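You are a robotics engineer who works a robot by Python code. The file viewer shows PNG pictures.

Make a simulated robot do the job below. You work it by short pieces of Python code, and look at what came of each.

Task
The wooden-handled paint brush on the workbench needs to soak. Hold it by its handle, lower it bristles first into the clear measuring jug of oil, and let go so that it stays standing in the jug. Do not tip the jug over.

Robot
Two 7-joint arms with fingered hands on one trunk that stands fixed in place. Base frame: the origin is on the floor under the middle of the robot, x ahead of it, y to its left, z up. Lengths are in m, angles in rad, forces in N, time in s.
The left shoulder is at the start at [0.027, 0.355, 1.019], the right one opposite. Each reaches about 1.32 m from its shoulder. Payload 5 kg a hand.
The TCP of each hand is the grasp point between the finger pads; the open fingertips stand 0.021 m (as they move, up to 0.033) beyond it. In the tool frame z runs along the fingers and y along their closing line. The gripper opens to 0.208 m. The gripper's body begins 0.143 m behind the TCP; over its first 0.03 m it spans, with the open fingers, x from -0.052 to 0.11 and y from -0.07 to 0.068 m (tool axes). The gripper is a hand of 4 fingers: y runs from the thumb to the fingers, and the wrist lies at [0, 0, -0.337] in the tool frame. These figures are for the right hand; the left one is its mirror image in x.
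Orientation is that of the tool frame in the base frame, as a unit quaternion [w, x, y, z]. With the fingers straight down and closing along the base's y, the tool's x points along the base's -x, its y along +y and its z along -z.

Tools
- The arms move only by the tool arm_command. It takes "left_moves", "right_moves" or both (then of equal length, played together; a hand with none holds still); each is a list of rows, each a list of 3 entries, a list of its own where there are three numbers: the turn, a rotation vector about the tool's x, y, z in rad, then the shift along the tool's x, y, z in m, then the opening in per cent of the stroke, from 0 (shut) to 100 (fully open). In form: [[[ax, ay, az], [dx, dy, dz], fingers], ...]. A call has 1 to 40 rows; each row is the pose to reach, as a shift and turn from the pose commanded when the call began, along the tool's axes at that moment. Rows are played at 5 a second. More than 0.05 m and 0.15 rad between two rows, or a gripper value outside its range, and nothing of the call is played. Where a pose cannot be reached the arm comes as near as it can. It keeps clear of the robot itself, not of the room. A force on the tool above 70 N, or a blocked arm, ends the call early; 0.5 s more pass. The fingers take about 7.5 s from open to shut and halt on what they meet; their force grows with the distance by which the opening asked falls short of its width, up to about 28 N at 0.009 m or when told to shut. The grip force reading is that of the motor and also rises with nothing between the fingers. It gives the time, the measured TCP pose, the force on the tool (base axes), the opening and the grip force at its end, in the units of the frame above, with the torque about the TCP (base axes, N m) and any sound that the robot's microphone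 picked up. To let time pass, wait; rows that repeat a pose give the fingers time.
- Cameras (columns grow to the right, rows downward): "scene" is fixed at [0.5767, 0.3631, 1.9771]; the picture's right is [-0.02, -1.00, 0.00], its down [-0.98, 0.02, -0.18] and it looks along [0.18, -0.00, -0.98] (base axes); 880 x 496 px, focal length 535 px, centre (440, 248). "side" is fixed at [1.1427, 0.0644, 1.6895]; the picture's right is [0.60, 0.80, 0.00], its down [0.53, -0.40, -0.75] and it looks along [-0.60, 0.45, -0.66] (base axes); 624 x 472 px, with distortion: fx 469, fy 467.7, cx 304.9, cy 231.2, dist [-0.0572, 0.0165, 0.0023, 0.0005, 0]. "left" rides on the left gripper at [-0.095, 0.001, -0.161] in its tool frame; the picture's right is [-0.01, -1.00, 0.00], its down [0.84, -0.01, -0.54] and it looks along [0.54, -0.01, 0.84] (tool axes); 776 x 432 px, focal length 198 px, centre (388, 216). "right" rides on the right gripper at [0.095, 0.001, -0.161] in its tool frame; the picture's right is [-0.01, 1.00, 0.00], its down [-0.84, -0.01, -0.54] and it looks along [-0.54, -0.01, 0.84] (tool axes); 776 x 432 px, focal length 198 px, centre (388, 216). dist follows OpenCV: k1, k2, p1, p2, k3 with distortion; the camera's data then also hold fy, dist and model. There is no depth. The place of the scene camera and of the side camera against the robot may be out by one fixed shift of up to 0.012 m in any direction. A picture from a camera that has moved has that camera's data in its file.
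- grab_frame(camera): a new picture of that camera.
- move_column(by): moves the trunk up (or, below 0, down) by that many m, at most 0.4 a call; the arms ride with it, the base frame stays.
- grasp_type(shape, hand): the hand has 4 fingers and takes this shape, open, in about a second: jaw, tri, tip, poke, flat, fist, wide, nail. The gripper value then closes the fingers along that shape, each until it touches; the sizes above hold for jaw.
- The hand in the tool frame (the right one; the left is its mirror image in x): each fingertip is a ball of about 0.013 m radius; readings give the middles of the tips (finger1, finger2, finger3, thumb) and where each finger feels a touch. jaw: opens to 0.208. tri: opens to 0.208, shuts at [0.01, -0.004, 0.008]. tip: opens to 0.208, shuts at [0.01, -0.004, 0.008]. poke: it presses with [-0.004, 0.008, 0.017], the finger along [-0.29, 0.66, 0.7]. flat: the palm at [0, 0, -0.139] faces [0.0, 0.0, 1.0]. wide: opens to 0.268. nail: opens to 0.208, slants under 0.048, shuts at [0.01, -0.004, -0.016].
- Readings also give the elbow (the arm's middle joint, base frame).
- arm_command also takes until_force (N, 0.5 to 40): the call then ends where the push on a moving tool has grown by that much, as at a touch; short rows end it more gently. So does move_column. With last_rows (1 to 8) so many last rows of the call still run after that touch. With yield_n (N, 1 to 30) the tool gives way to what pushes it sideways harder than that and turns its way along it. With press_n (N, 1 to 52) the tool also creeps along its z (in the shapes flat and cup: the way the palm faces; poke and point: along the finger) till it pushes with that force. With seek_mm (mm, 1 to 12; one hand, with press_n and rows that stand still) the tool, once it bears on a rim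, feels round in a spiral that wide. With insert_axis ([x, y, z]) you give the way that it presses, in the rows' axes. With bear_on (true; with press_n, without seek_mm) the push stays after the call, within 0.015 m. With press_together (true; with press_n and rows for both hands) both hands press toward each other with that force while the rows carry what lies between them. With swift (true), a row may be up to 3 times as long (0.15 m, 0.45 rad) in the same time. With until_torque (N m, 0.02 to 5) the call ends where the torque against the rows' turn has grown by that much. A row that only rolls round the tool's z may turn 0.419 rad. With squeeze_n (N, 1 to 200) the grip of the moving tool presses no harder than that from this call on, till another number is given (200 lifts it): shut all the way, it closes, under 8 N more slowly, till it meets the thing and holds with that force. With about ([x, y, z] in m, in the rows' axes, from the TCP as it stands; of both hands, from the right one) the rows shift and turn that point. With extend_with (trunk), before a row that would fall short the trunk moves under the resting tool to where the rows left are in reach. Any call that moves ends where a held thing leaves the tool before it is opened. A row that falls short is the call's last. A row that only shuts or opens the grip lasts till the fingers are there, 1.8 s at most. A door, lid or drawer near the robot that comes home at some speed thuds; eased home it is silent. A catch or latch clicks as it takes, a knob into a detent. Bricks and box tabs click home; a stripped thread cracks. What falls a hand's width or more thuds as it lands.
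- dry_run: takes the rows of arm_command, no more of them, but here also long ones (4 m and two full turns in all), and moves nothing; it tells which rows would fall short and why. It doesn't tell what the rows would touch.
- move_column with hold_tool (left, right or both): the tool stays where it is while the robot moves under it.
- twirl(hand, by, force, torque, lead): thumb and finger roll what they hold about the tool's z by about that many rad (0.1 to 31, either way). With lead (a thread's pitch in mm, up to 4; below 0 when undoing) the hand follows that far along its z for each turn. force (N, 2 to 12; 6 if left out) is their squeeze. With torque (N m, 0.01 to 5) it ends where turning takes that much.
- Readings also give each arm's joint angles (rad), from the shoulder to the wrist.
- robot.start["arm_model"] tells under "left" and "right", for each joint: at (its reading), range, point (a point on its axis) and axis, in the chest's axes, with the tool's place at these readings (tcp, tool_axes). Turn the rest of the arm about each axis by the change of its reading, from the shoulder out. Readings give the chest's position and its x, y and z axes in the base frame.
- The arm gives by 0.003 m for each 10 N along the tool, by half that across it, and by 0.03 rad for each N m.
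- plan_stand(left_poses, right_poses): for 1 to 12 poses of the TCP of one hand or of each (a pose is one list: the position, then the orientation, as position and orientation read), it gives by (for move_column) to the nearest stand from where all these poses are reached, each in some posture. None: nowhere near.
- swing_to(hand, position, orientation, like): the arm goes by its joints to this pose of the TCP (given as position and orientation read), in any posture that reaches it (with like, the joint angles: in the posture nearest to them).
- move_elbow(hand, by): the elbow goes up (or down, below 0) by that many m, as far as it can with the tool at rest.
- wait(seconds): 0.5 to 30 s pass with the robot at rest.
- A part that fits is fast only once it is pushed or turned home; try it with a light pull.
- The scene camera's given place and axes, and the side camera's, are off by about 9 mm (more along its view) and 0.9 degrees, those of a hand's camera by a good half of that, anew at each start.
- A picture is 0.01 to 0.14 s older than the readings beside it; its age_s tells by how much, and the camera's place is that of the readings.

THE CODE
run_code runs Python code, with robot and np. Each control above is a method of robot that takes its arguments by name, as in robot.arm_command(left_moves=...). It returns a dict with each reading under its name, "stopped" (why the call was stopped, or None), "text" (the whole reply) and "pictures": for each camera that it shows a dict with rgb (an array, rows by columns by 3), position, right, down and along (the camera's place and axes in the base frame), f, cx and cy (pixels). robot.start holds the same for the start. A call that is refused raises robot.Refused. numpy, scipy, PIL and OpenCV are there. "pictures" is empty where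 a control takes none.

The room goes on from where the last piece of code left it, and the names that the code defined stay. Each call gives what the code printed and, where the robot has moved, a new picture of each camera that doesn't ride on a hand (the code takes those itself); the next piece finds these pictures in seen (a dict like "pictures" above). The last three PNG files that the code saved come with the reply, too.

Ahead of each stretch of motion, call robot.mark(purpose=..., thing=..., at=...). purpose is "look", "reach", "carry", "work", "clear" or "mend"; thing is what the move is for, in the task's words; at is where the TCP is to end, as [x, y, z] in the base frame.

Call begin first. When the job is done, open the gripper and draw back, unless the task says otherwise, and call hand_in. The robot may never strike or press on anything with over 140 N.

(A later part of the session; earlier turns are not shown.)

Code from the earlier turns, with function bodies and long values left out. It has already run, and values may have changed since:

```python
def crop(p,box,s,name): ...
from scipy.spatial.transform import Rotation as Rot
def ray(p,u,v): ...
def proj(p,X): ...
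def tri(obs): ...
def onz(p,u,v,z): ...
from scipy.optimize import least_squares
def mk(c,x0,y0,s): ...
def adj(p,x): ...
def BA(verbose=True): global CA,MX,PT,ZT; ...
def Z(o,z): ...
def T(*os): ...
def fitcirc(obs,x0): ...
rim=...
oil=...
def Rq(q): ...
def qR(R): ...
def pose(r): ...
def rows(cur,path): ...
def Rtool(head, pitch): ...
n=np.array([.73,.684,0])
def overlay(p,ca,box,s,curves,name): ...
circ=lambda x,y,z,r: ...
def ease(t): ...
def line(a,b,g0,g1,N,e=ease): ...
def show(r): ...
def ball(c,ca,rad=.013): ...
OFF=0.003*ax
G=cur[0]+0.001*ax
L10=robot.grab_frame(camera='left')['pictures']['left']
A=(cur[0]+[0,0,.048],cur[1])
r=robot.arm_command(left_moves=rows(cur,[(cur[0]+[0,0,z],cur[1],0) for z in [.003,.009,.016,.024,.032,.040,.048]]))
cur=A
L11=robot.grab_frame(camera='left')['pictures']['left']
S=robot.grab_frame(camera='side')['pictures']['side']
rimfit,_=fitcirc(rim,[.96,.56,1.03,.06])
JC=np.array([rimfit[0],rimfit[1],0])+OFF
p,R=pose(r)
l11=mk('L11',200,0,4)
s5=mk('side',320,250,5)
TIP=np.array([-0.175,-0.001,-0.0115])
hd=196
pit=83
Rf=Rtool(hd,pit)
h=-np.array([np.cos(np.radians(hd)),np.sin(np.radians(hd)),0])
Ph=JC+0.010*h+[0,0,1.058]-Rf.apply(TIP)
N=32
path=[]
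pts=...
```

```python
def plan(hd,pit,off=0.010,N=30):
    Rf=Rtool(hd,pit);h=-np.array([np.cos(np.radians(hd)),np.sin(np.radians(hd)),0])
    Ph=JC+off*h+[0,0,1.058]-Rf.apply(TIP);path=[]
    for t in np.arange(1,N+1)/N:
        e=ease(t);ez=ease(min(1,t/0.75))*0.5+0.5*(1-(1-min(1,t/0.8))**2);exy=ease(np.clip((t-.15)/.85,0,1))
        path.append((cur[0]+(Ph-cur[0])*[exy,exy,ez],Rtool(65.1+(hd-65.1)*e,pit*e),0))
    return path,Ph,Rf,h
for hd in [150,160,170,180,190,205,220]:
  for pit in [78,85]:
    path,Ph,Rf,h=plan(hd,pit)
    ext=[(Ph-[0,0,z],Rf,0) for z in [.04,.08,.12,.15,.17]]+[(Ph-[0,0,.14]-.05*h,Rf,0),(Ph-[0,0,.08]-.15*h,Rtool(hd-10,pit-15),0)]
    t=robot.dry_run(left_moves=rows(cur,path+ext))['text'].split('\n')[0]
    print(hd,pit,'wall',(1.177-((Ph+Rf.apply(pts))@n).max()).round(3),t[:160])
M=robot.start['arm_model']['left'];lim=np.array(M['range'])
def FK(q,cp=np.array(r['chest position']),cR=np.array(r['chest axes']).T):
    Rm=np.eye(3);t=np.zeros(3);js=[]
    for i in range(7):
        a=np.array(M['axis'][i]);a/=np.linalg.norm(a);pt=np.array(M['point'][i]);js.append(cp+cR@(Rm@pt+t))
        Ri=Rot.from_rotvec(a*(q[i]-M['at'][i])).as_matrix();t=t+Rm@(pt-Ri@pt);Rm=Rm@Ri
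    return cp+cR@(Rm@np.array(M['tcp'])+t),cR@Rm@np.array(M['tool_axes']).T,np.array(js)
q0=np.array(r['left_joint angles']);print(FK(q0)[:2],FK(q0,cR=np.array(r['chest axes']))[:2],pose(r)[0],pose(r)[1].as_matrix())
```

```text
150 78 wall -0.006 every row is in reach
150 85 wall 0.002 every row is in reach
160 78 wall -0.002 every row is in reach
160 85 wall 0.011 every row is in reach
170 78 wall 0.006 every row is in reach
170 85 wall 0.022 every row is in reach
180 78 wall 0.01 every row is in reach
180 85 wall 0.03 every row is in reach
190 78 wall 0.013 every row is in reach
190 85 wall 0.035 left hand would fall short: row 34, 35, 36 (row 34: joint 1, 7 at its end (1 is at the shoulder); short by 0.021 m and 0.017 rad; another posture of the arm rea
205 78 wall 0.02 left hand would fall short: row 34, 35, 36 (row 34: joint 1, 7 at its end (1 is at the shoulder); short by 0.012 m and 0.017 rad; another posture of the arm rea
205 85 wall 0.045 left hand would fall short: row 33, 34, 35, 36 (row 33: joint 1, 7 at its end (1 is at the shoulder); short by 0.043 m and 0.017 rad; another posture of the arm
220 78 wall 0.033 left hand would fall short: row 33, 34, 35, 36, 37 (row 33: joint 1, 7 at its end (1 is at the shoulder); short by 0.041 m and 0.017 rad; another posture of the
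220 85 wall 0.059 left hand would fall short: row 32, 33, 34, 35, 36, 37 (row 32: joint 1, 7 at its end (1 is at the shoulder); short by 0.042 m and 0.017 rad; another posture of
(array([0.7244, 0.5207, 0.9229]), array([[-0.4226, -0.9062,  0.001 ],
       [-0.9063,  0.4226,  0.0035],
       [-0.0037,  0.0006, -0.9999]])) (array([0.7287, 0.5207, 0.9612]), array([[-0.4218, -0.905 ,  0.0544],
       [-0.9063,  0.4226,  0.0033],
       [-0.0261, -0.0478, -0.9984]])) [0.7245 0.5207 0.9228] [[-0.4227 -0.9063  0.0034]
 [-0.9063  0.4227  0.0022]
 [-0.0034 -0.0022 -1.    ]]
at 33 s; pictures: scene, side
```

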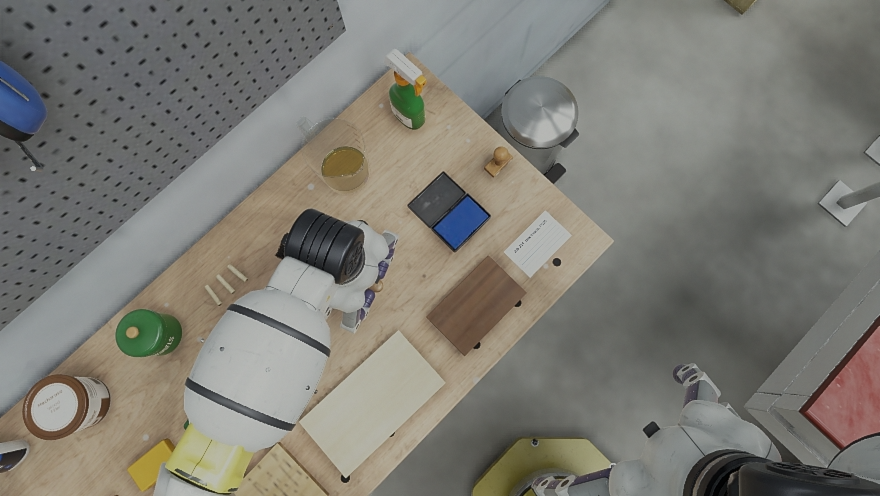

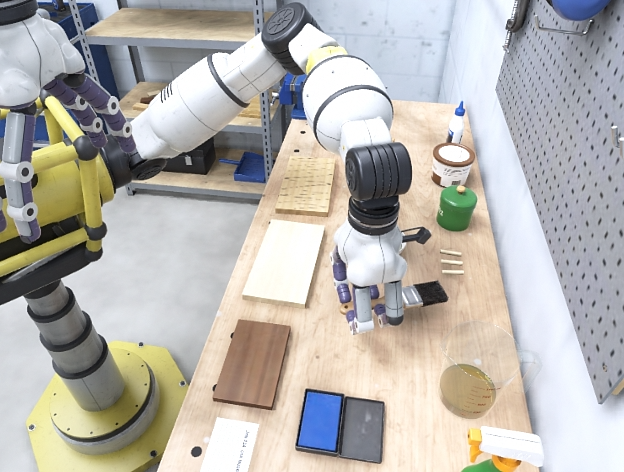

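```python
def IK(P,Rr,q):
    f=lambda x:np.r_[(FK(x)[0]-P)*300,Rot.from_matrix(FK(x)[1]@Rr.as_matrix().T).as_rotvec()*100,(x-q)*np.array([1,1,1,1,.7,.7,.7])]
    return least_squares(f,np.clip(q,lim[:,0]+.03,lim[:,1]-.03),bounds=(lim[:,0]+.02,lim[:,1]-.02)).x
for hd in [165,175]:
    path,Ph,Rf,h=plan(hd,85);q=q0.copy();print(hd)
    for i,(P,Rr,g) in enumerate(path+[(Ph-[0,0,z],Rf,0) for z in [.03,.06,.09,.12,.15,.165]]):
        q=IK(P,Rr,q)
        if i%3==2: print(i,q.round(2),FK(q)[2][3])
```

```text
165
2 [-0.6   2.4   0.65  1.47 -0.88  1.49 -0.01] [0.2815 0.6828 1.3191]
5 [-0.6   2.4   0.66  1.34 -0.76  1.58  0.04] [0.2813 0.6801 1.3222]
8 [-0.62  2.41  0.68  1.16 -0.6   1.64  0.14] [0.2893 0.6774 1.3183]
11 [-0.64  2.4   0.69  1.02 -0.45  1.62  0.28] [0.2921 0.6831 1.3093]
14 [-0.62  2.34  0.7   1.01 -0.35  1.45  0.47] [0.2741 0.7051 1.2992]
17 [-0.56  2.25  0.69  1.15 -0.32  1.13  0.64] [0.2389 0.7364 1.2867]
20 [-0.5   2.18  0.66  1.33 -0.37  0.74  0.8 ] [0.2101 0.7593 1.2739]
23 [-0.48  2.17  0.59  1.48 -0.43  0.35  0.93] [0.202  0.7631 1.2735]
26 [-0.47  2.22  0.49  1.55 -0.44  0.06  1.01] [0.2101 0.7482 1.2908]
29 [-0.47  2.26  0.46  1.57 -0.42 -0.05  1.02] [0.217  0.7383 1.3002]
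32 [-0.58  2.18  0.49  1.64 -0.5  -0.16  1.  ] [0.2291 0.7615 1.2553]
35 [-0.7   2.13  0.54  1.68 -0.6  -0.24  1.03] [0.2416 0.7758 1.2156]
175
2 [-0.6   2.4   0.65  1.47 -0.88  1.49 -0.  ] [0.2814 0.6828 1.3192]
5 [-0.6   2.4   0.66  1.34 -0.76  1.58  0.06] [0.2804 0.6805 1.3225]
8 [-0.61  2.4   0.67  1.18 -0.61  1.63  0.18] [0.2854 0.6798 1.319 ]
11 [-0.62  2.38  0.68  1.06 -0.47  1.58  0.35] [0.2818 0.6896 1.3112]
14 [-0.58  2.31  0.68  1.09 -0.39  1.37  0.56] [0.2553 0.7154 1.3021]
17 [-0.49  2.22  0.66  1.25 -0.41  1.02  0.78] [0.2159 0.7455 1.2908]
20 [-0.42  2.19  0.58  1.44 -0.53  0.59  1.03] [0.1889 0.7586 1.2891]
23 [-0.34  2.29  0.37  1.58 -0.64  0.16  1.3 ] [0.185  0.728  1.3323]
26 [-0.33  2.49  0.17  1.64 -0.48 -0.18  1.36] [0.2062 0.659  1.3905]
29 [-0.35  2.55  0.14  1.65 -0.37 -0.29  1.31] [0.2196 0.6364 1.4015]
32 [-0.44  2.51  0.13  1.72 -0.41 -0.44  1.29] [0.2465 0.6524 1.3738]
35 [-0.53  2.48  0.13  1.76 -0.45 -0.55  1.29] [0.2743 0.6629 1.3453]
at 33 s; pictures: none, as the robot has not moved
```

```python
def plan(hd,pit,off=0.008,N=30,tp=0.8):
    Rf=Rtool(hd,pit);h=-np.array([np.cos(np.radians(hd)),np.sin(np.radians(hd)),0])
    Ph=JC+off*h+[0,0,1.058]-Rf.apply(TIP);path=[]
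    for t in np.arange(1,N+1)/N:
        e=ease(t);ez=ease(min(1,t/0.7))*0.5+0.5*(1-(1-min(1,t/0.75))**2);exy=ease(np.clip((t-.15)/.85,0,1))
        path.append((cur[0]+(Ph-cur[0])*[exy,exy,ez],Rtool(65.1+(hd-65.1)*e,pit*ease(min(1,t/tp))),0))
    return path,Ph,Rf,h
for hd in [172,180]:
  for tp in [1,.9,.85,.8,.75,.7]:
    path,Ph,Rf,h=plan(hd,85,tp=tp)
    ext=[(Ph-[0,0,z],Rf,0) for z in [.04,.08,.12,.15,.17]]+[(Ph-[0,0,.17],Rtool(a,85),0) for a in (185,190,200,210)]
    t=robot.dry_run(left_moves=rows(cur,path+ext))['text'].split('\n')[0]
    q=q0.copy()
    for P,Rr,g in path+ext[:5]: q=IK(P,Rr,q)
    print(hd,tp,'wall',min((1.177-((P+Rr.apply(pts))@n).max()).round(3) for P,Rr,g in path),q.round(2),t[:100])
```

```text
172 1 wall 0.025 [-0.55  2.39  0.2   1.74 -0.53 -0.49  1.25] every row is in reach
172 0.9 wall 0.025 [-0.58  2.31  0.3   1.74 -0.44 -0.45  1.08] every row is in reach
172 0.85 wall 0.025 [-0.6   2.27  0.35  1.74 -0.4  -0.43  0.99] every row is in reach
172 0.8 wall 0.025 [-0.62  2.24  0.39  1.74 -0.35 -0.42  0.91] every row is in reach
172 0.75 wall 0.025 [-0.64  2.22  0.43  1.74 -0.31 -0.41  0.85] every row is in reach
172 0.7 wall 0.025 [-0.65  2.2   0.45  1.74 -0.29 -0.4   0.81] every row is in reach
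180 1 wall 0.031 [-0.56  2.43  0.22  1.79 -0.19 -0.6   1.  ] every row is in reach
180 0.9 wall 0.031 [-0.56  2.43  0.22  1.79 -0.19 -0.6   1.  ] every row is in reach
180 0.85 wall 0.031 [-0.56  2.43  0.22  1.79 -0.19 -0.6   1.  ] every row is in reach
180 0.8 wall 0.031 [-0.56  2.43  0.22  1.79 -0.19 -0.6   1.  ] every row is in reach
180 0.75 wall 0.031 [-0.56  2.43  0.23  1.79 -0.18 -0.6   0.98] every row is in reach
180 0.7 wall 0.031 [-0.57  2.39  0.27  1.79 -0.16 -0.59  0.92] every row is in reach
at 33 s; pictures: scene, side
```

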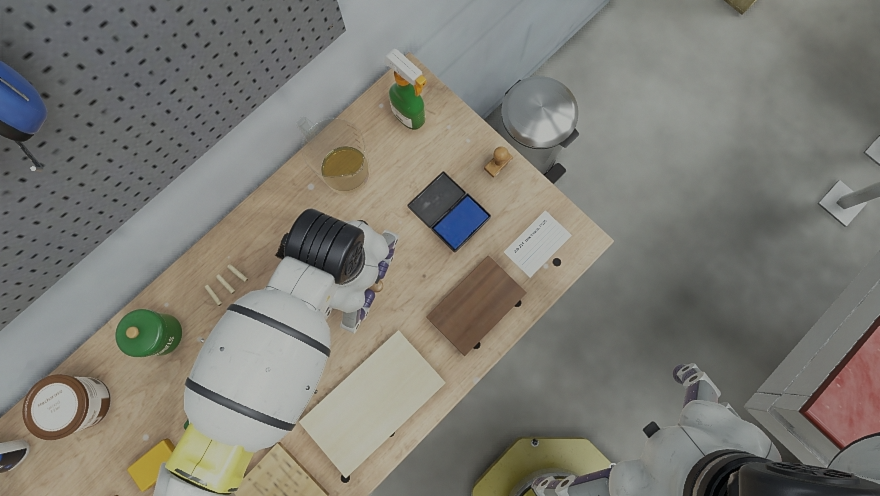

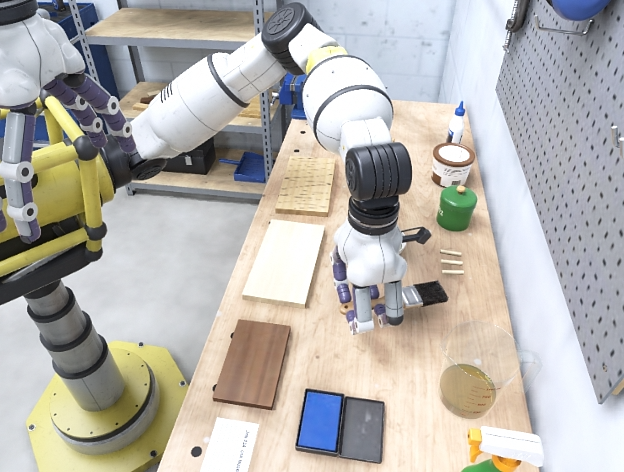

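```python
X,e=T(('scene',33,168.5),('side',536,17));print('hook tip',X,X@n,e)
a,d=ray(CA['side'],613.5,128);w=np.array([.684,-.73,0]);Y=a+d*(X@n-a@n)/(d@n);print('hook2 tip',Y)
hd=178;pit=85
path,Ph,Rf,h=plan(hd,pit,tp=.8,N=32)
prev=cur
for i,(P,Rr,g) in enumerate(path):
    W=P+Rr.apply(pts);st=(np.linalg.norm(P-prev[0]),(Rr*prev[1].inv()).magnitude());prev=(P,Rr)
    if i%2: print(i,np.round(st,3),'tip',W[:2].mean(0),'rjug',np.linalg.norm(W[:2,:2]-JC[:2],axis=1).min().round(3),'wrist',W[-1],(W[-1]@n).round(3),np.linalg.norm(W-X,axis=1).min().round(3),np.linalg.norm(W-Y,axis=1).min().round(3))
```

```text
hook tip [0.7726 0.7742 1.4594] 1.0934923048577878 [np.float64(0.0007524149984574967), np.float64(0.0007524149984572278)]
hook2 tip [1.0069 0.5241 1.4599]
1 [0.015 0.025] tip [0.7942 0.6823 0.9592] rjug 0.187 wrist [0.7274 0.5298 1.2896] 0.893 0.301 0.327
3 [0.016 0.055] tip [0.784  0.6864 0.9785] rjug 0.198 wrist [0.7351 0.5526 1.32  ] 0.915 0.264 0.307
5 [0.018 0.079] tip [0.7689 0.69   0.9939] rjug 0.213 wrist [0.7427 0.5888 1.3488] 0.945 0.218 0.294
7 [0.019 0.098] tip [0.7557 0.6902 1.006 ] rjug 0.225 wrist [0.7488 0.6359 1.3719] 0.982 0.165 0.295
9 [0.02  0.112] tip [0.7467 0.6837 1.0157] rjug 0.23 wrist [0.7466 0.6873 1.3857] 1.015 0.117 0.29
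11 [0.02  0.121] tip [0.7446 0.669  1.0242] rjug 0.227 wrist [0.7322 0.7339 1.3882] 1.037 0.091 0.272
13 [0.02  0.125] tip [0.7526 0.647  1.0325] rjug 0.213 wrist [0.7067 0.7664 1.3797] 1.04 0.104 0.269
15 [0.02  0.124] tip [0.7723 0.6213 1.0412] rjug 0.187 wrist [0.6759 0.7783 1.362 ] 1.026 0.137 0.252
17 [0.018 0.118] tip [0.803  0.5966 1.0496] rjug 0.153 wrist [0.6478 0.7685 1.3382] 0.999 0.174 0.239
19 [0.017 0.108] tip [0.8407 0.577  1.0564] rjug 0.115 wrist [0.6289 0.7408 1.3118] 0.966 0.19 0.222
21 [0.015 0.094] tip [0.8799 0.5646 1.0594] rjug 0.078 wrist [0.6222 0.7027 1.2861] 0.935 0.198 0.206
23 [0.013 0.077] tip [0.9146 0.5588 1.0584] rjug 0.048 wrist [0.6263 0.6617 1.2663] 0.91 0.211 0.196
25 [0.011 0.06 ] tip [0.9396 0.5576 1.058 ] rjug 0.031 wrist [0.6373 0.6242 1.2607] 0.892 0.222 0.189
27 [0.008 0.045] tip [0.9573 0.5574 1.058 ] rjug 0.024 wrist [0.65   0.5943 1.2607] 0.881 0.231 0.186
29 [0.005 0.027] tip [0.9691 0.5572 1.058 ] rjug 0.024 wrist [0.6601 0.5749 1.2607] 0.875 0.237 0.185
31 [0.001 0.006] tip [0.9733 0.5572 1.058 ] rjug 0.025 wrist [0.664  0.568  1.2607] 0.873 0.24 0.184
at 33 s; pictures: none, as the robot has not moved
```

```python
def plan2(hd,pit,off=0.008,N=30,tp=0.8,c=np.array([0,0,-.2])):
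    Rf=Rtool(hd,pit);h=-np.array([np.cos(np.radians(hd)),np.sin(np.radians(hd)),0])
    Ph=JC+off*h+[0,0,1.058]-Rf.apply(TIP);path=[]
    c0=cur[0]+cur[1].apply(c);c1=Ph+Rf.apply(c)
    for t in np.arange(1,N+1)/N:
        e=ease(t);ez=ease(min(1,t/0.72))*0.5+0.5*(1-(1-min(1,t/0.77))**2);exy=ease(np.clip((t-.3)/.7,0,1))
        Rr=Rtool(65.1+(hd-65.1)*e,pit*ease(min(1,t/tp)))
        P=c0+(c1-c0)*exy-Rr.apply(c);P[2]=cur[0][2]+(Ph[2]-cur[0][2])*ez
        path.append((P,Rr,0))
    return path,Ph,Rf,h
for hd_,tp in [(178,.8),(174,.8),(178,.75)]:
    path,Ph,Rf,h=plan2(hd_,pit,tp=tp)
    ext=[(Ph-[0,0,z],Rf,0) for z in [.04,.08,.12,.15,.17]]+[(Ph-[0,0,.17],Rtool(a,85),0) for a in (185,190,200,210)]
    print(robot.dry_run(left_moves=rows(cur,path+ext))['text'].split('\n')[0])
path,Ph,Rf,h=plan2(hd,pit);prev=cur;q=q0.copy()
for i,(P,Rr,g) in enumerate(path):
    W=P+Rr.apply(pts);st=(np.linalg.norm(P-prev[0]),(Rr*prev[1].inv()).magnitude());prev=(P,Rr);q=IK(P,Rr,q)
    if i%2: print(i,np.round(st,3),P,'tipz',W[:2,2].min().round(3),'rjug',np.linalg.norm(W[:2,:2]-JC[:2],axis=1).min().round(3),(W@n).max().round(3),np.linalg.norm(W-X,axis=1).min().round(3),q.round(2))
```

```text
every row is in reach
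every row is in reach
every row is in reach
1 [0.016 0.029] [0.7216 0.5165 0.9539] tipz 0.96 rjug 0.186 1.051 0.304 [-0.61  2.4   0.64  1.5  -0.89  1.47 -0.01]
3 [0.019 0.061] [0.7166 0.5011 0.9871] tipz 0.979 rjug 0.194 1.033 0.278 [-0.6   2.4   0.66  1.44 -0.8   1.52  0.03]
5 [0.022 0.088] [0.7135 0.4771 1.023 ] tipz 0.993 rjug 0.204 1.005 0.25 [-0.59  2.4   0.68  1.38 -0.68  1.55  0.11]
7 [0.024 0.109] [0.7173 0.4471 1.0601] tipz 1.005 rjug 0.214 0.97 0.224 [-0.58  2.39  0.7   1.34 -0.55  1.54  0.22]
9 [0.025 0.123] [0.7325 0.4165 1.0969] tipz 1.014 rjug 0.22 0.946 0.203 [-0.57  2.36  0.71  1.33 -0.43  1.46  0.36]
11 [0.026 0.131] [0.7628 0.3935 1.132 ] tipz 1.022 rjug 0.215 0.95 0.191 [-0.55  2.31  0.72  1.36 -0.34  1.3   0.49]
13 [0.027 0.133] [0.8047 0.384  1.164 ] tipz 1.031 rjug 0.197 0.964 0.194 [-0.53  2.26  0.71  1.42 -0.29  1.07  0.6 ]
15 [0.027 0.13 ] [0.8514 0.3906 1.1913] tipz 1.04 rjug 0.169 0.993 0.211 [-0.51  2.21  0.7   1.49 -0.27  0.8   0.69]
17 [0.026 0.121] [0.8957 0.4117 1.2125] tipz 1.05 rjug 0.132 1.03 0.236 [-0.5   2.18  0.67  1.57 -0.3   0.52  0.76]
19 [0.024 0.106] [0.9325 0.4422 1.2262] tipz 1.057 rjug 0.092 1.065 0.262 [-0.47  2.18  0.6   1.63 -0.33  0.25  0.84]
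21 [0.021 0.087] [0.96  0.476 1.231] tipz 1.058 rjug 0.054 1.094 0.259 [-0.43  2.24  0.49  1.67 -0.31  0.01  0.9 ]
23 [0.017 0.067] [0.9787 0.5077 1.2313] tipz 1.058 rjug 0.021 1.116 0.252 [-0.39  2.33  0.37  1.68 -0.22 -0.16  0.91]
25 [0.013 0.05 ] [0.9906 0.5333 1.2313] tipz 1.058 rjug 0.004 1.131 0.245 [-0.37  2.42  0.28  1.68 -0.11 -0.25  0.9 ]
27 [0.008 0.03 ] [0.9973 0.5502 1.2313] tipz 1.058 rjug 0.02 1.142 0.241 [-0.36  2.48  0.23  1.67 -0.03 -0.3   0.9 ]
29 [0.002 0.006] [0.9995 0.5563 1.2313] tipz 1.058 rjug 0.025 1.147 0.24 [-0.36  2.5   0.21  1.67 -0.   -0.32  0.9 ]
at 33 s; pictures: scene, side
```

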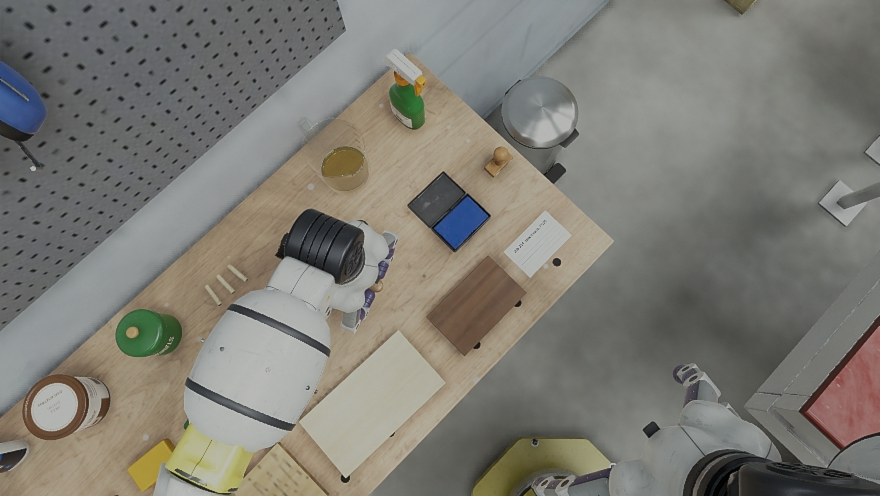

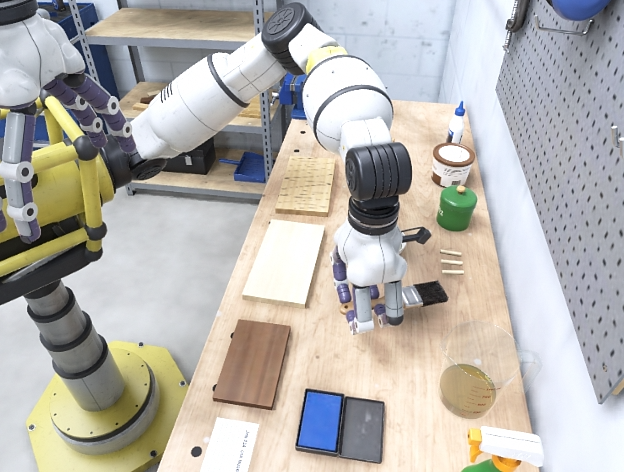

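```python
path,Ph,Rf,h=plan2(hd,pit,c=np.array([0,0,-.17]))
robot.mark(purpose='carry',thing='paint brush',at=Ph.tolist())
cur=(cur[0]-[0,0,.001],cur[1])
r=robot.arm_command(left_moves=rows(cur,path));show(r);cur=(Ph,Rf)
print(Ph,qR(Rf))
L12=robot.grab_frame(camera='left')['pictures']['left'];CA['L12']=adj(L12,MX['left'])
cs=[circ(*rimfit),circ(.9642,.5562,.9037,.0494)]
overlay(L12,CA['L12'],(0,0,776,432),2,cs,'a.png')
p,R=pose(r)
br=lambda p,R:p-OFF+R.apply([[-.175,y,z] for y in np.linspace(-.025,.025,6) for z in(-.0175,-.0055)])
S=robot.grab_frame(camera='side')['pictures']['side'];overlay(S,CA['side'],(400,200,624,440),5,cs+[br(p,R)],'b.png')
S2=robot.grab_frame(camera='right')['pictures']['right'];overlay(S2,adj(S2,MX['right']),(340,260,480,400),7,cs+[br(p,R)],'c.png')
```

```text
time: 40.0
left_position: [0.9993, 0.5566, 1.2298]
left_orientation: [0.012, 0.737, -0.014, 0.676]
left_force: [0.1, 0.0, -1.3]
left_torque: [-0.01, 0.0, 0.01]
left_opening: 0.0206
left_grip_force: 15.8
left_shape: nail
left_fingertips: [[-0.029, 0.0212, -0.017], [0.029, 0.0236, -0.0161], [0.0289, -0.0244, -0.0163], [-0.0298, -0.0208, -0.0175]]
left_touch: [[-0.0294, 0.0108, -0.0143], [0.0256, 0.0151, -0.0135], [0.0259, -0.0151, -0.0147], [-0.0283, -0.0111, -0.0149]]
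left_joint angles: [-0.367, 2.501, 0.208, 1.67, -0.03, -0.321, 0.925]
left_elbow: [0.216, 0.6519, 1.39]
left joints allow a turn about the tool's z of: [4.014, -3.491]
trunk travel left (down, up): [-0.398, 0.223]
chest position: [0.0066, -0.0, 1.0207]
chest axes: [[0.9997, 0.0, -0.0264], [0.0, 1.0, 0.0001], [0.0264, -0.0001, 0.9997]]
[0.9995 0.5563 1.2313] [np.float64(-0.011790674888357314), np.float64(-0.7371650459006449), np.float64(0.012867263739008317), np.float64(-0.6754873119547459)]
at 40 s; pictures: scene, side, a.png, b.png, c.png
```

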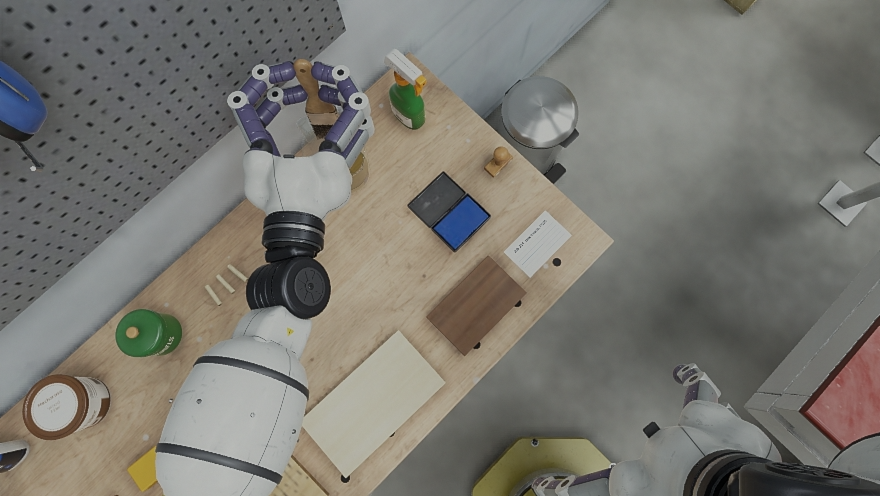

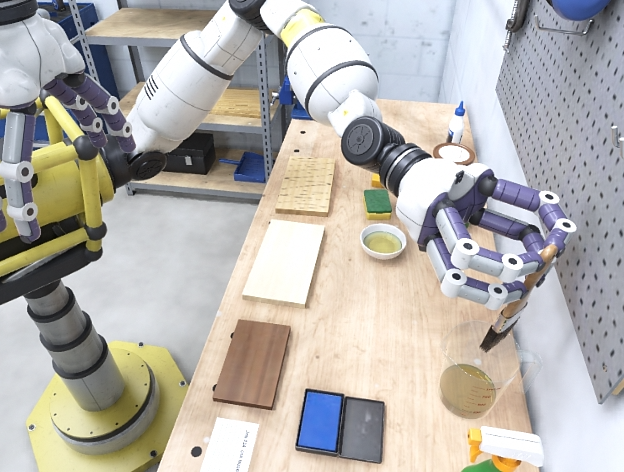

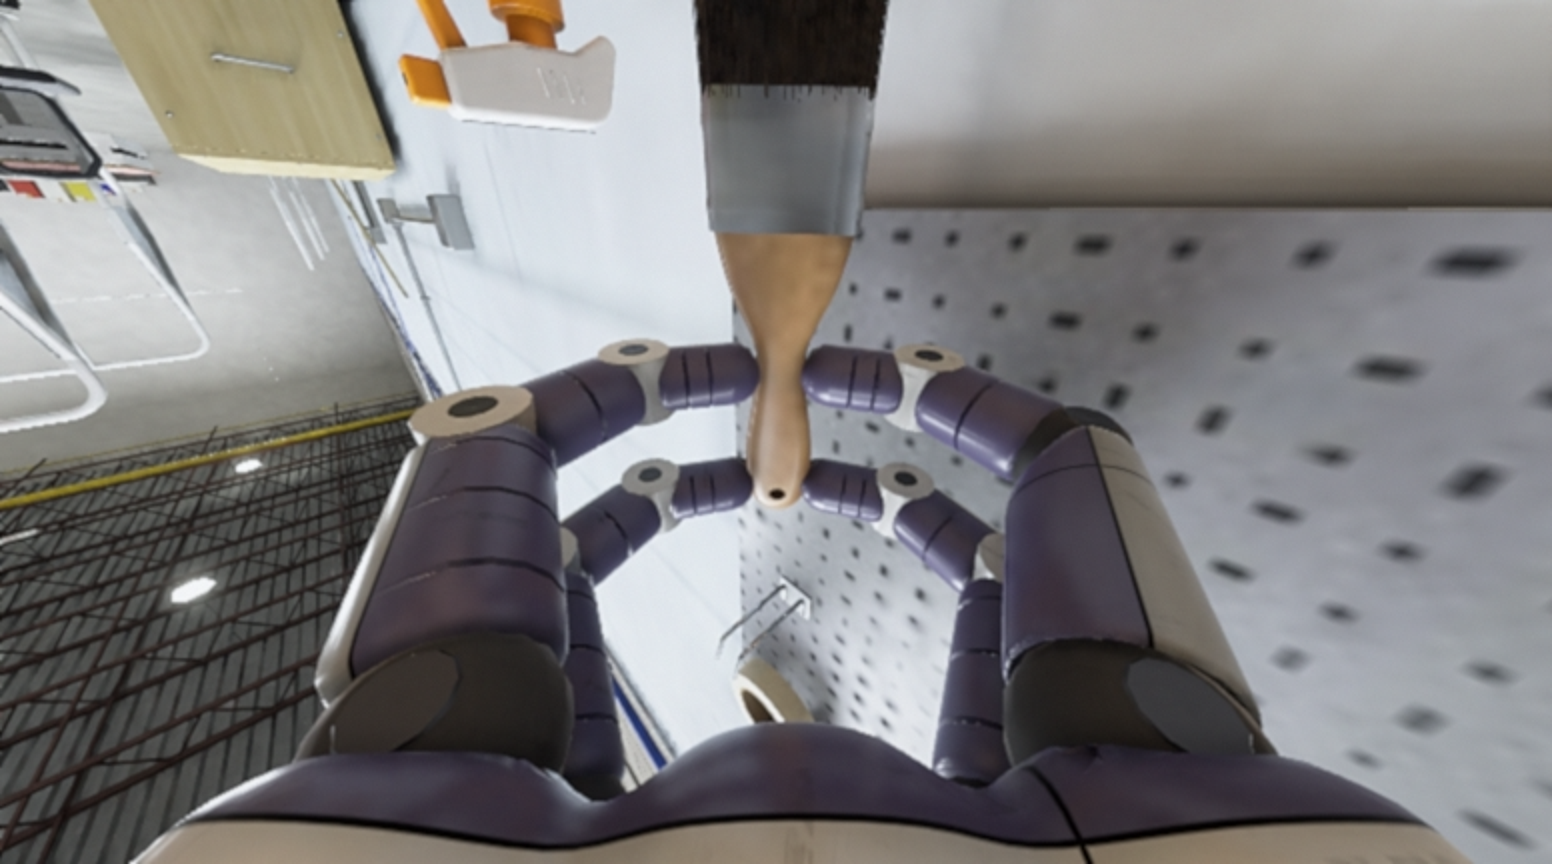

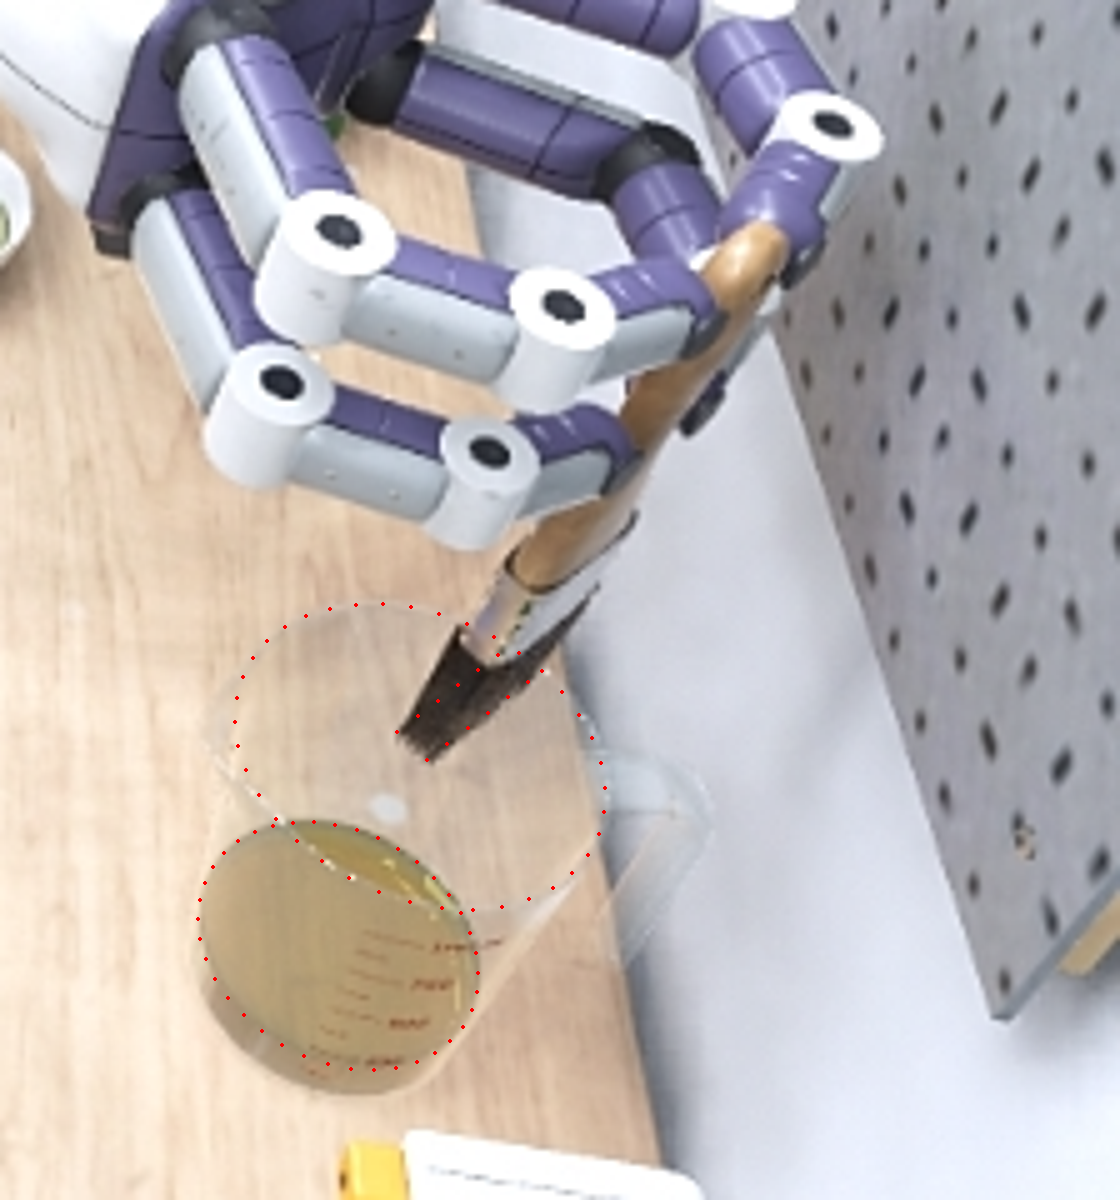

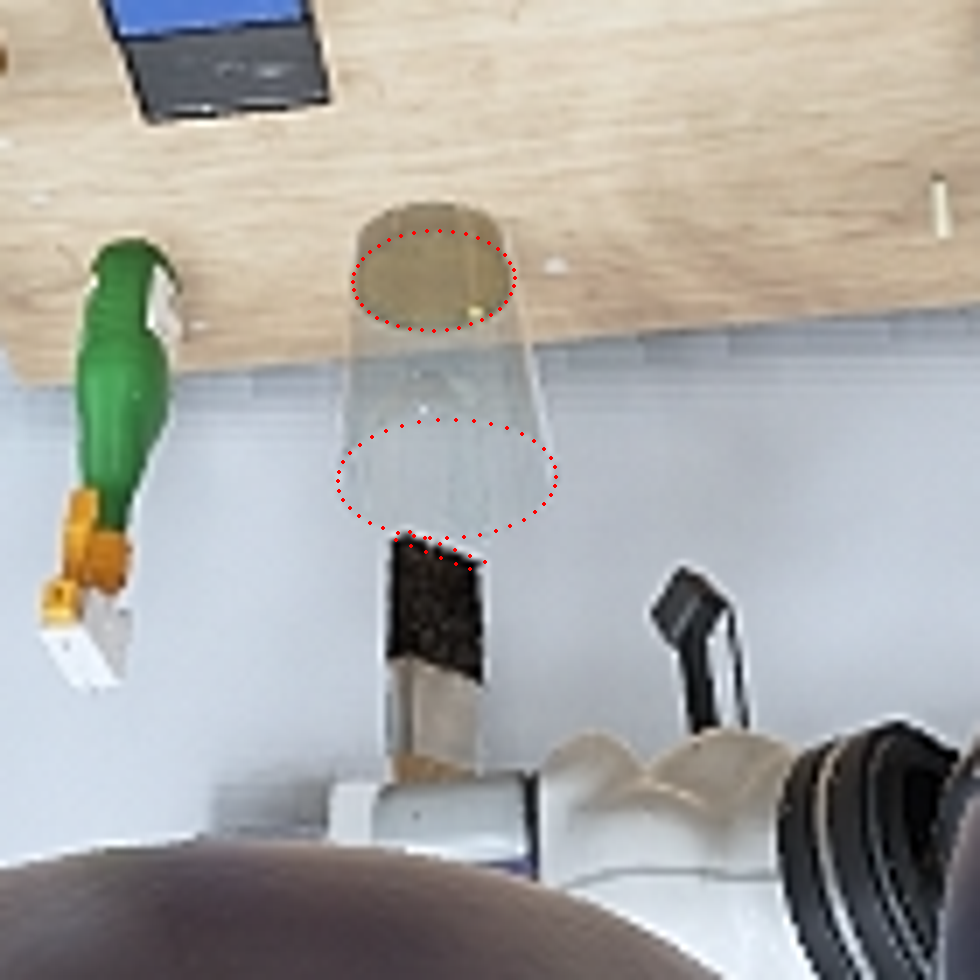

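```python
A=(np.array([Ph[0],Ph[1],1.077]),Rf)
robot.mark(purpose='carry',thing='paint brush',at=A[0].tolist())
r=robot.arm_command(left_moves=rows(cur,line(cur,A,0,0,14)));show(r);cur=A
L13=robot.grab_frame(camera='left')['pictures']['left'];CA['L13']=adj(L13,MX['left'])
rimT=circ(JC[0],JC[1],1.0255,.0588)
overlay(L13,CA['L13'],(200,0,580,300),4,[rimT],'a.png')
p,R=pose(r)
S=robot.grab_frame(camera='side')['pictures']['side'];overlay(S,CA['side'],(400,240,600,440),6,cs+[br(p,R)],'b.png')
S2=robot.grab_frame(camera='scene')['pictures']['scene'];overlay(S2,CA['scene'],(250,80,410,220),7,cs+[br(p,R)],'c.png')
```

```text
time: 43.2
left_position: [0.9988, 0.5558, 1.0734]
left_orientation: [0.013, 0.738, -0.015, 0.675]
left_force: [0.3, 1.2, 0.8]
left_torque: [-0.05, 0.02, -0.01]
left_opening: 0.0205
left_grip_force: 16.2
left_shape: nail
left_fingertips: [[-0.029, 0.0212, -0.017], [0.029, 0.0236, -0.0161], [0.0289, -0.0244, -0.0163], [-0.0298, -0.0208, -0.0175]]
left_touch: [[-0.0282, 0.0106, -0.0136], [0.0256, 0.0142, -0.0148], [0.026, -0.0151, -0.0146], [-0.0275, -0.011, -0.0159]]
left_joint angles: [-0.585, 2.309, 0.36, 1.777, -0.127, -0.522, 0.787]
left_elbow: [0.2561, 0.7226, 1.2876]
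left joints allow a turn about the tool's z of: [4.189, -3.142]
trunk travel left (down, up): [-0.398, 0.223]
chest position: [0.0063, -0.0002, 1.0202]
chest axes: [[0.9996, 0.0, -0.0271], [0.0, 1.0, -0.0001], [0.0271, 0.0001, 0.9996]]
at 43 s; pictures: scene, side, a.png, b.png, c.png
```

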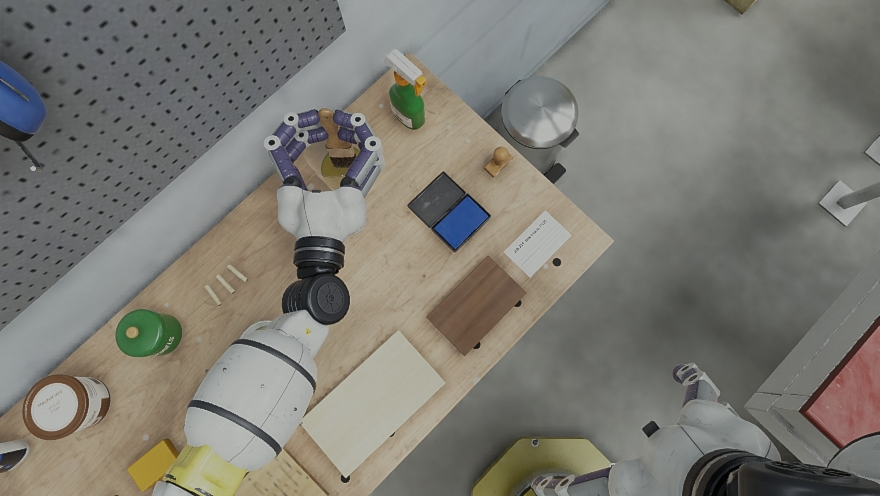

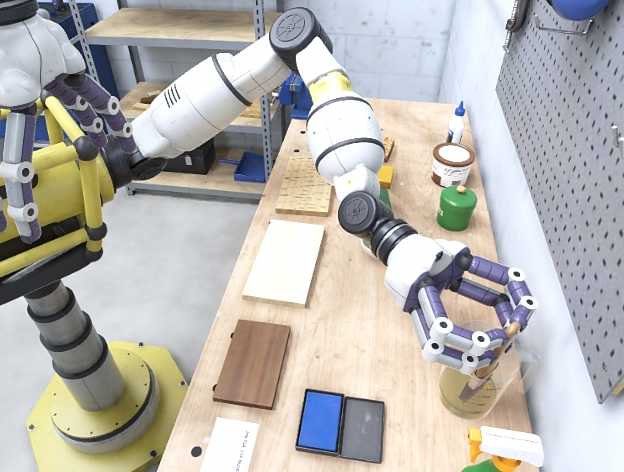

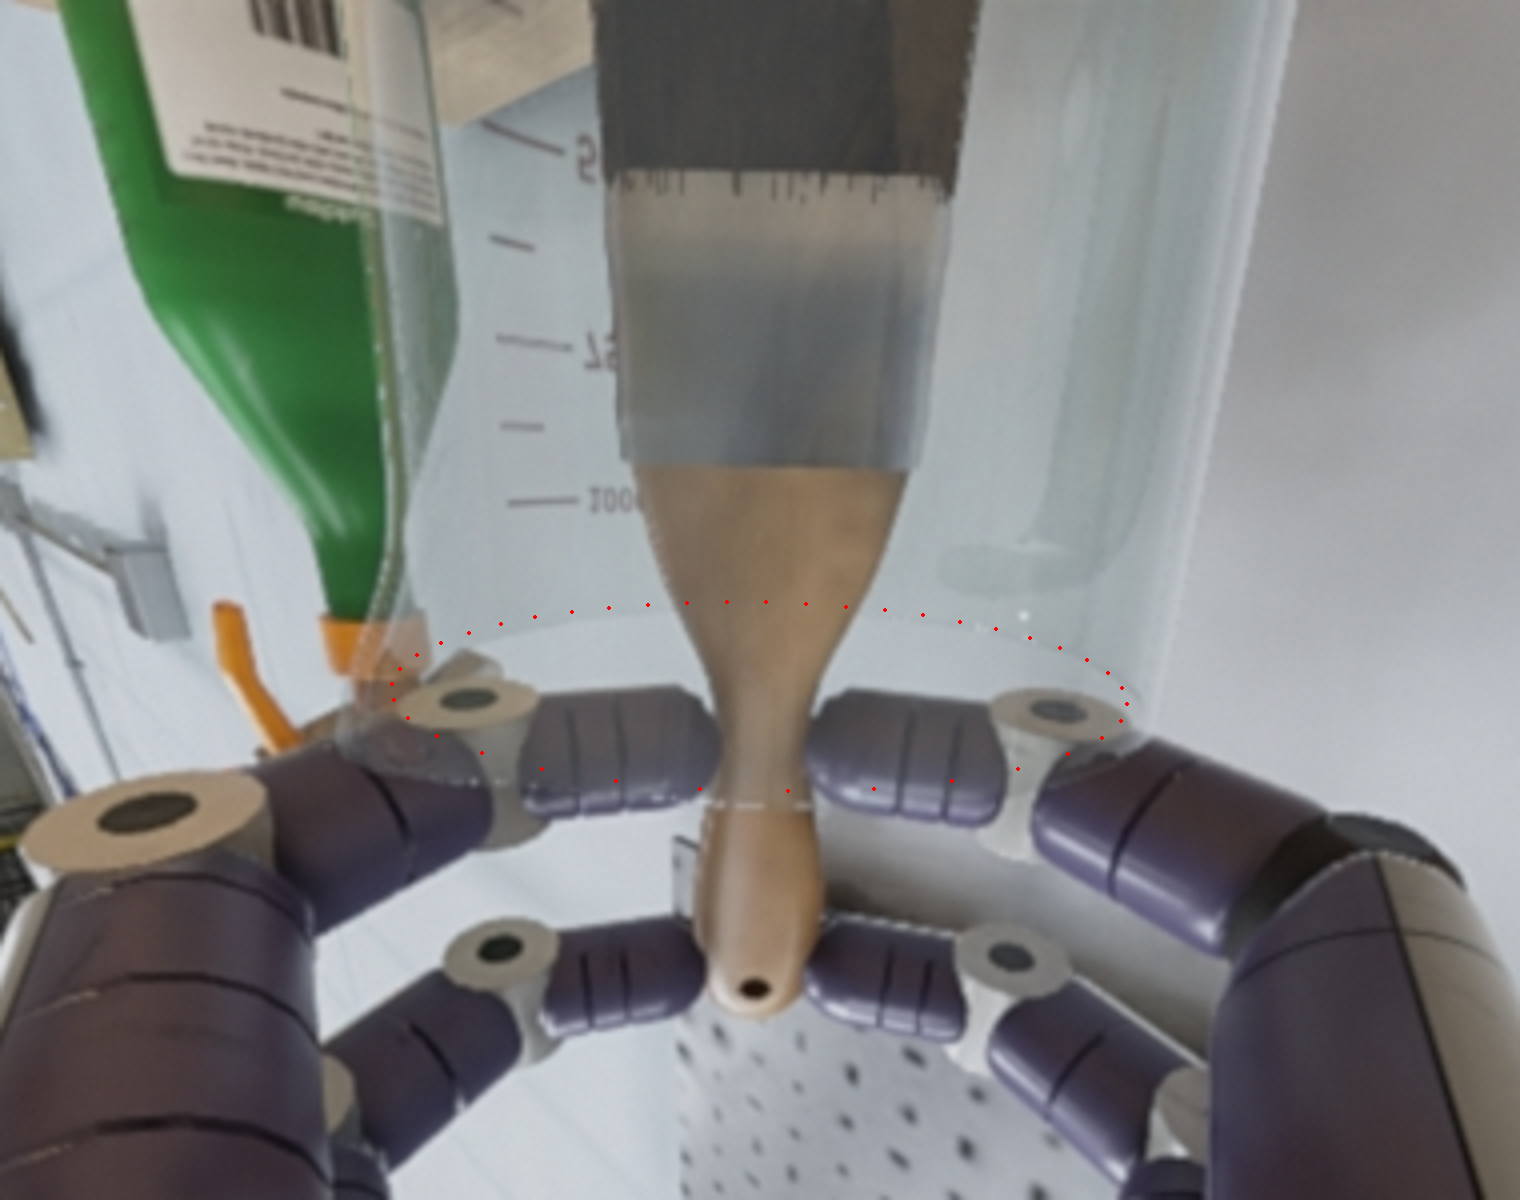

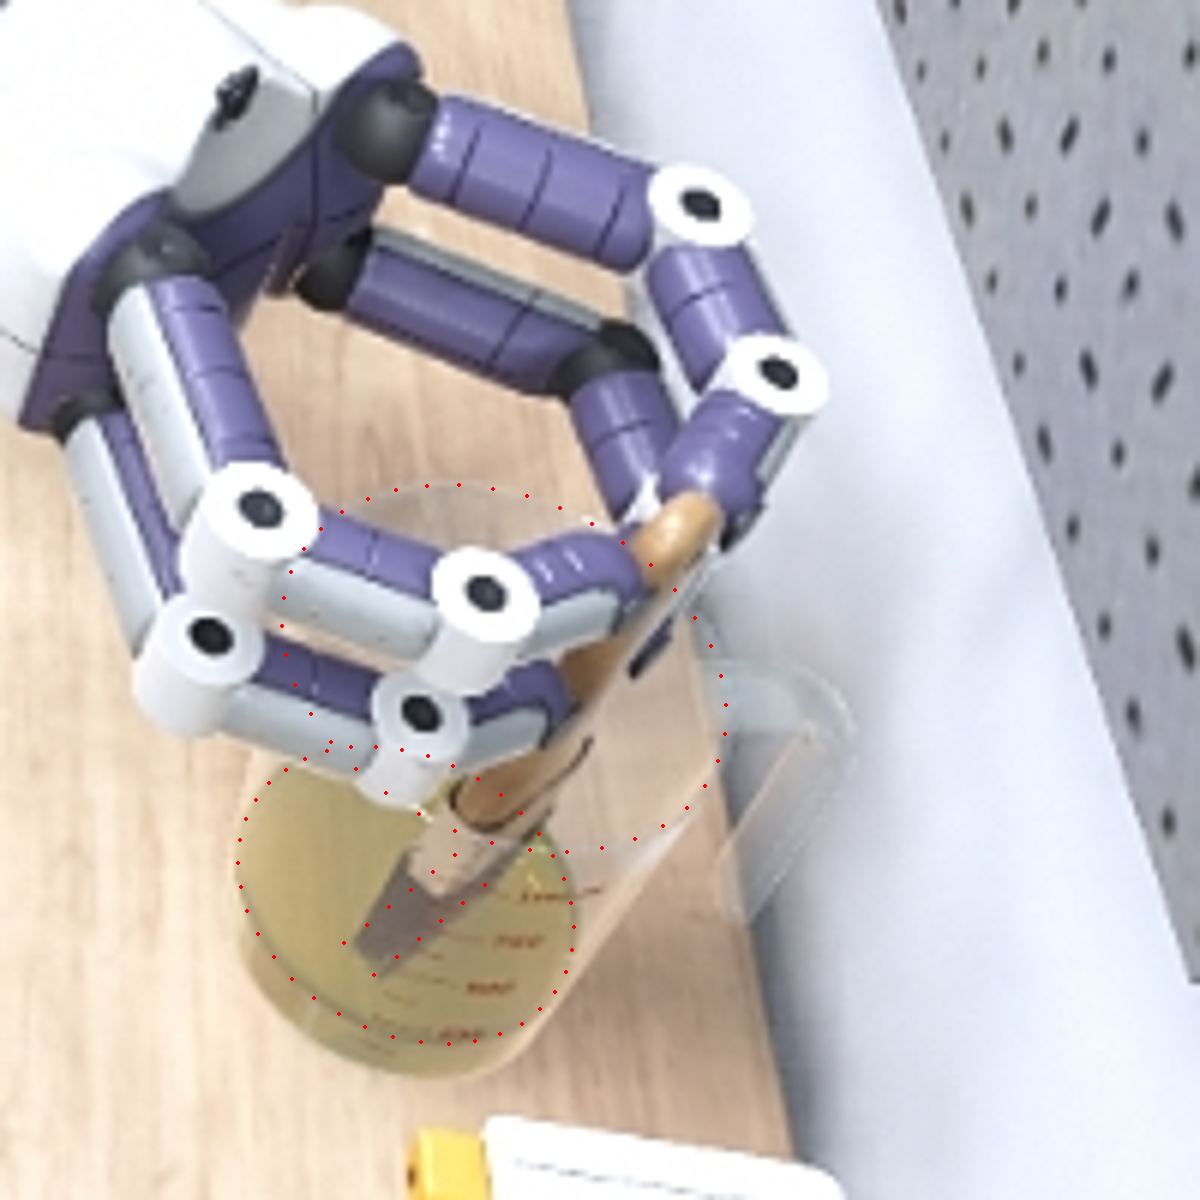

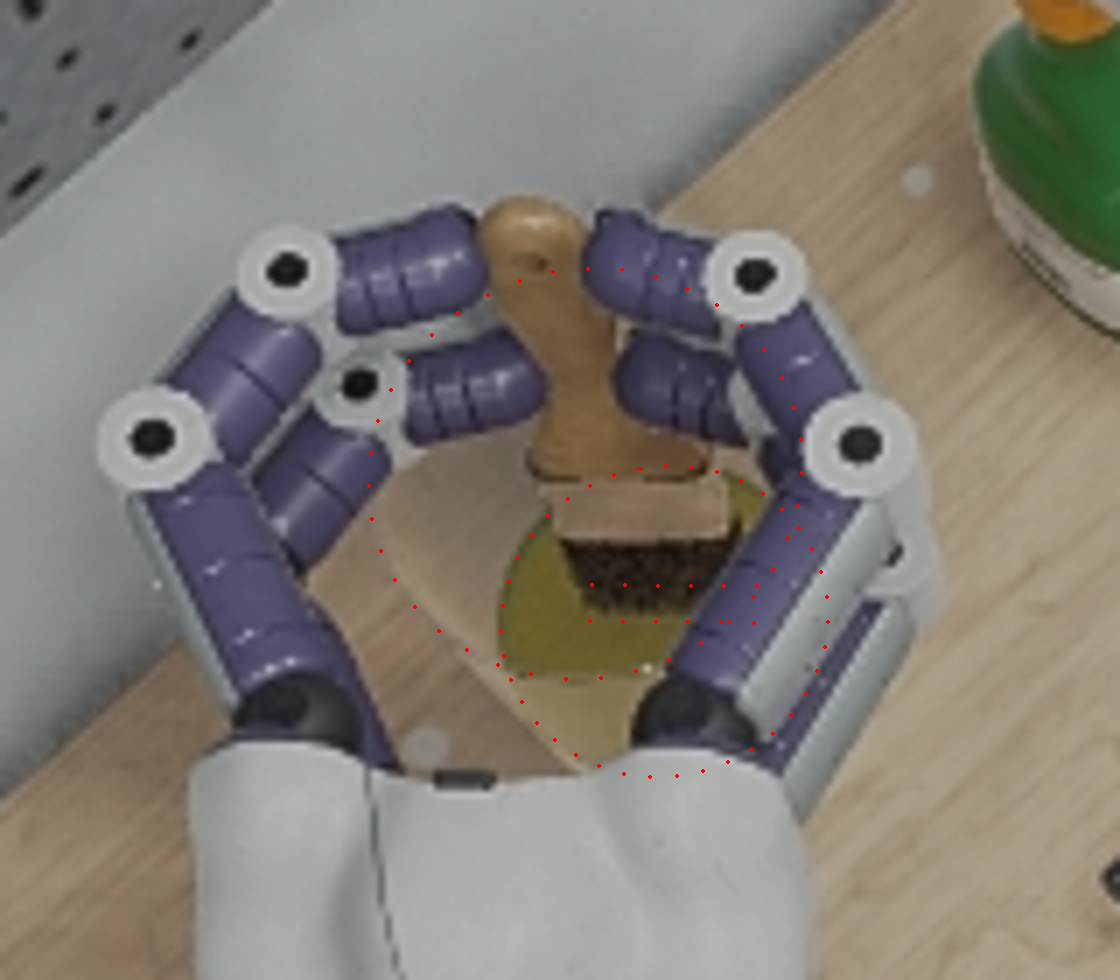

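```python
robot.mark(purpose='clear',thing='paint brush',at=r['left_position'] if isinstance(r['left_position'],list) else list(r['left_position']))
r=robot.arm_command(left_moves=[[[0,0,0],[0,0,0],g] for g in [11.5,13,15,18,21.5]]);show(r)
L14=robot.grab_frame(camera='left')['pictures']['left'];CA['L14']=adj(L14,MX['left'])
overlay(L14,CA['L14'],(200,0,580,300),4,[rimT],'a.png')
S=robot.grab_frame(camera='side')['pictures']['side'];overlay(S,CA['side'],(400,240,600,440),6,cs,'b.png')
S2=robot.grab_frame(camera='scene')['pictures']['scene'];overlay(S2,CA['scene'],(250,80,410,220),7,cs,'c.png')
```

```text
time: 45.1
left_position: [0.9988, 0.5552, 1.0745]
left_orientation: [0.012, 0.739, -0.014, 0.674]
left_force: [-0.3, -0.4, 0.5]
left_mean force: [0.02, -0.01, -0.13]
left_torque: [0.02, 0.02, 0.02]
left_opening: 0.0462
left_grip_force: 0.0
left_shape: nail
left_fingertips: [[-0.0292, 0.0349, -0.0157], [0.0296, 0.0352, -0.0149], [0.0296, -0.0351, -0.0155], [-0.0292, -0.0346, -0.015]]
left_joint angles: [-0.583, 2.311, 0.358, 1.775, -0.124, -0.52, 0.785]
left_elbow: [0.257, 0.7242, 1.2895]
left joints allow a turn about the tool's z of: [4.189, -3.142]
trunk travel left (down, up): [-0.398, 0.223]
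chest position: [0.0061, -0.0003, 1.0202]
chest axes: [[0.9996, 0.0, -0.0268], [0.0, 1.0, 0.0], [0.0268, 0.0, 0.9996]]
at 45 s; pictures: scene, side, a.png, b.png, c.png
```

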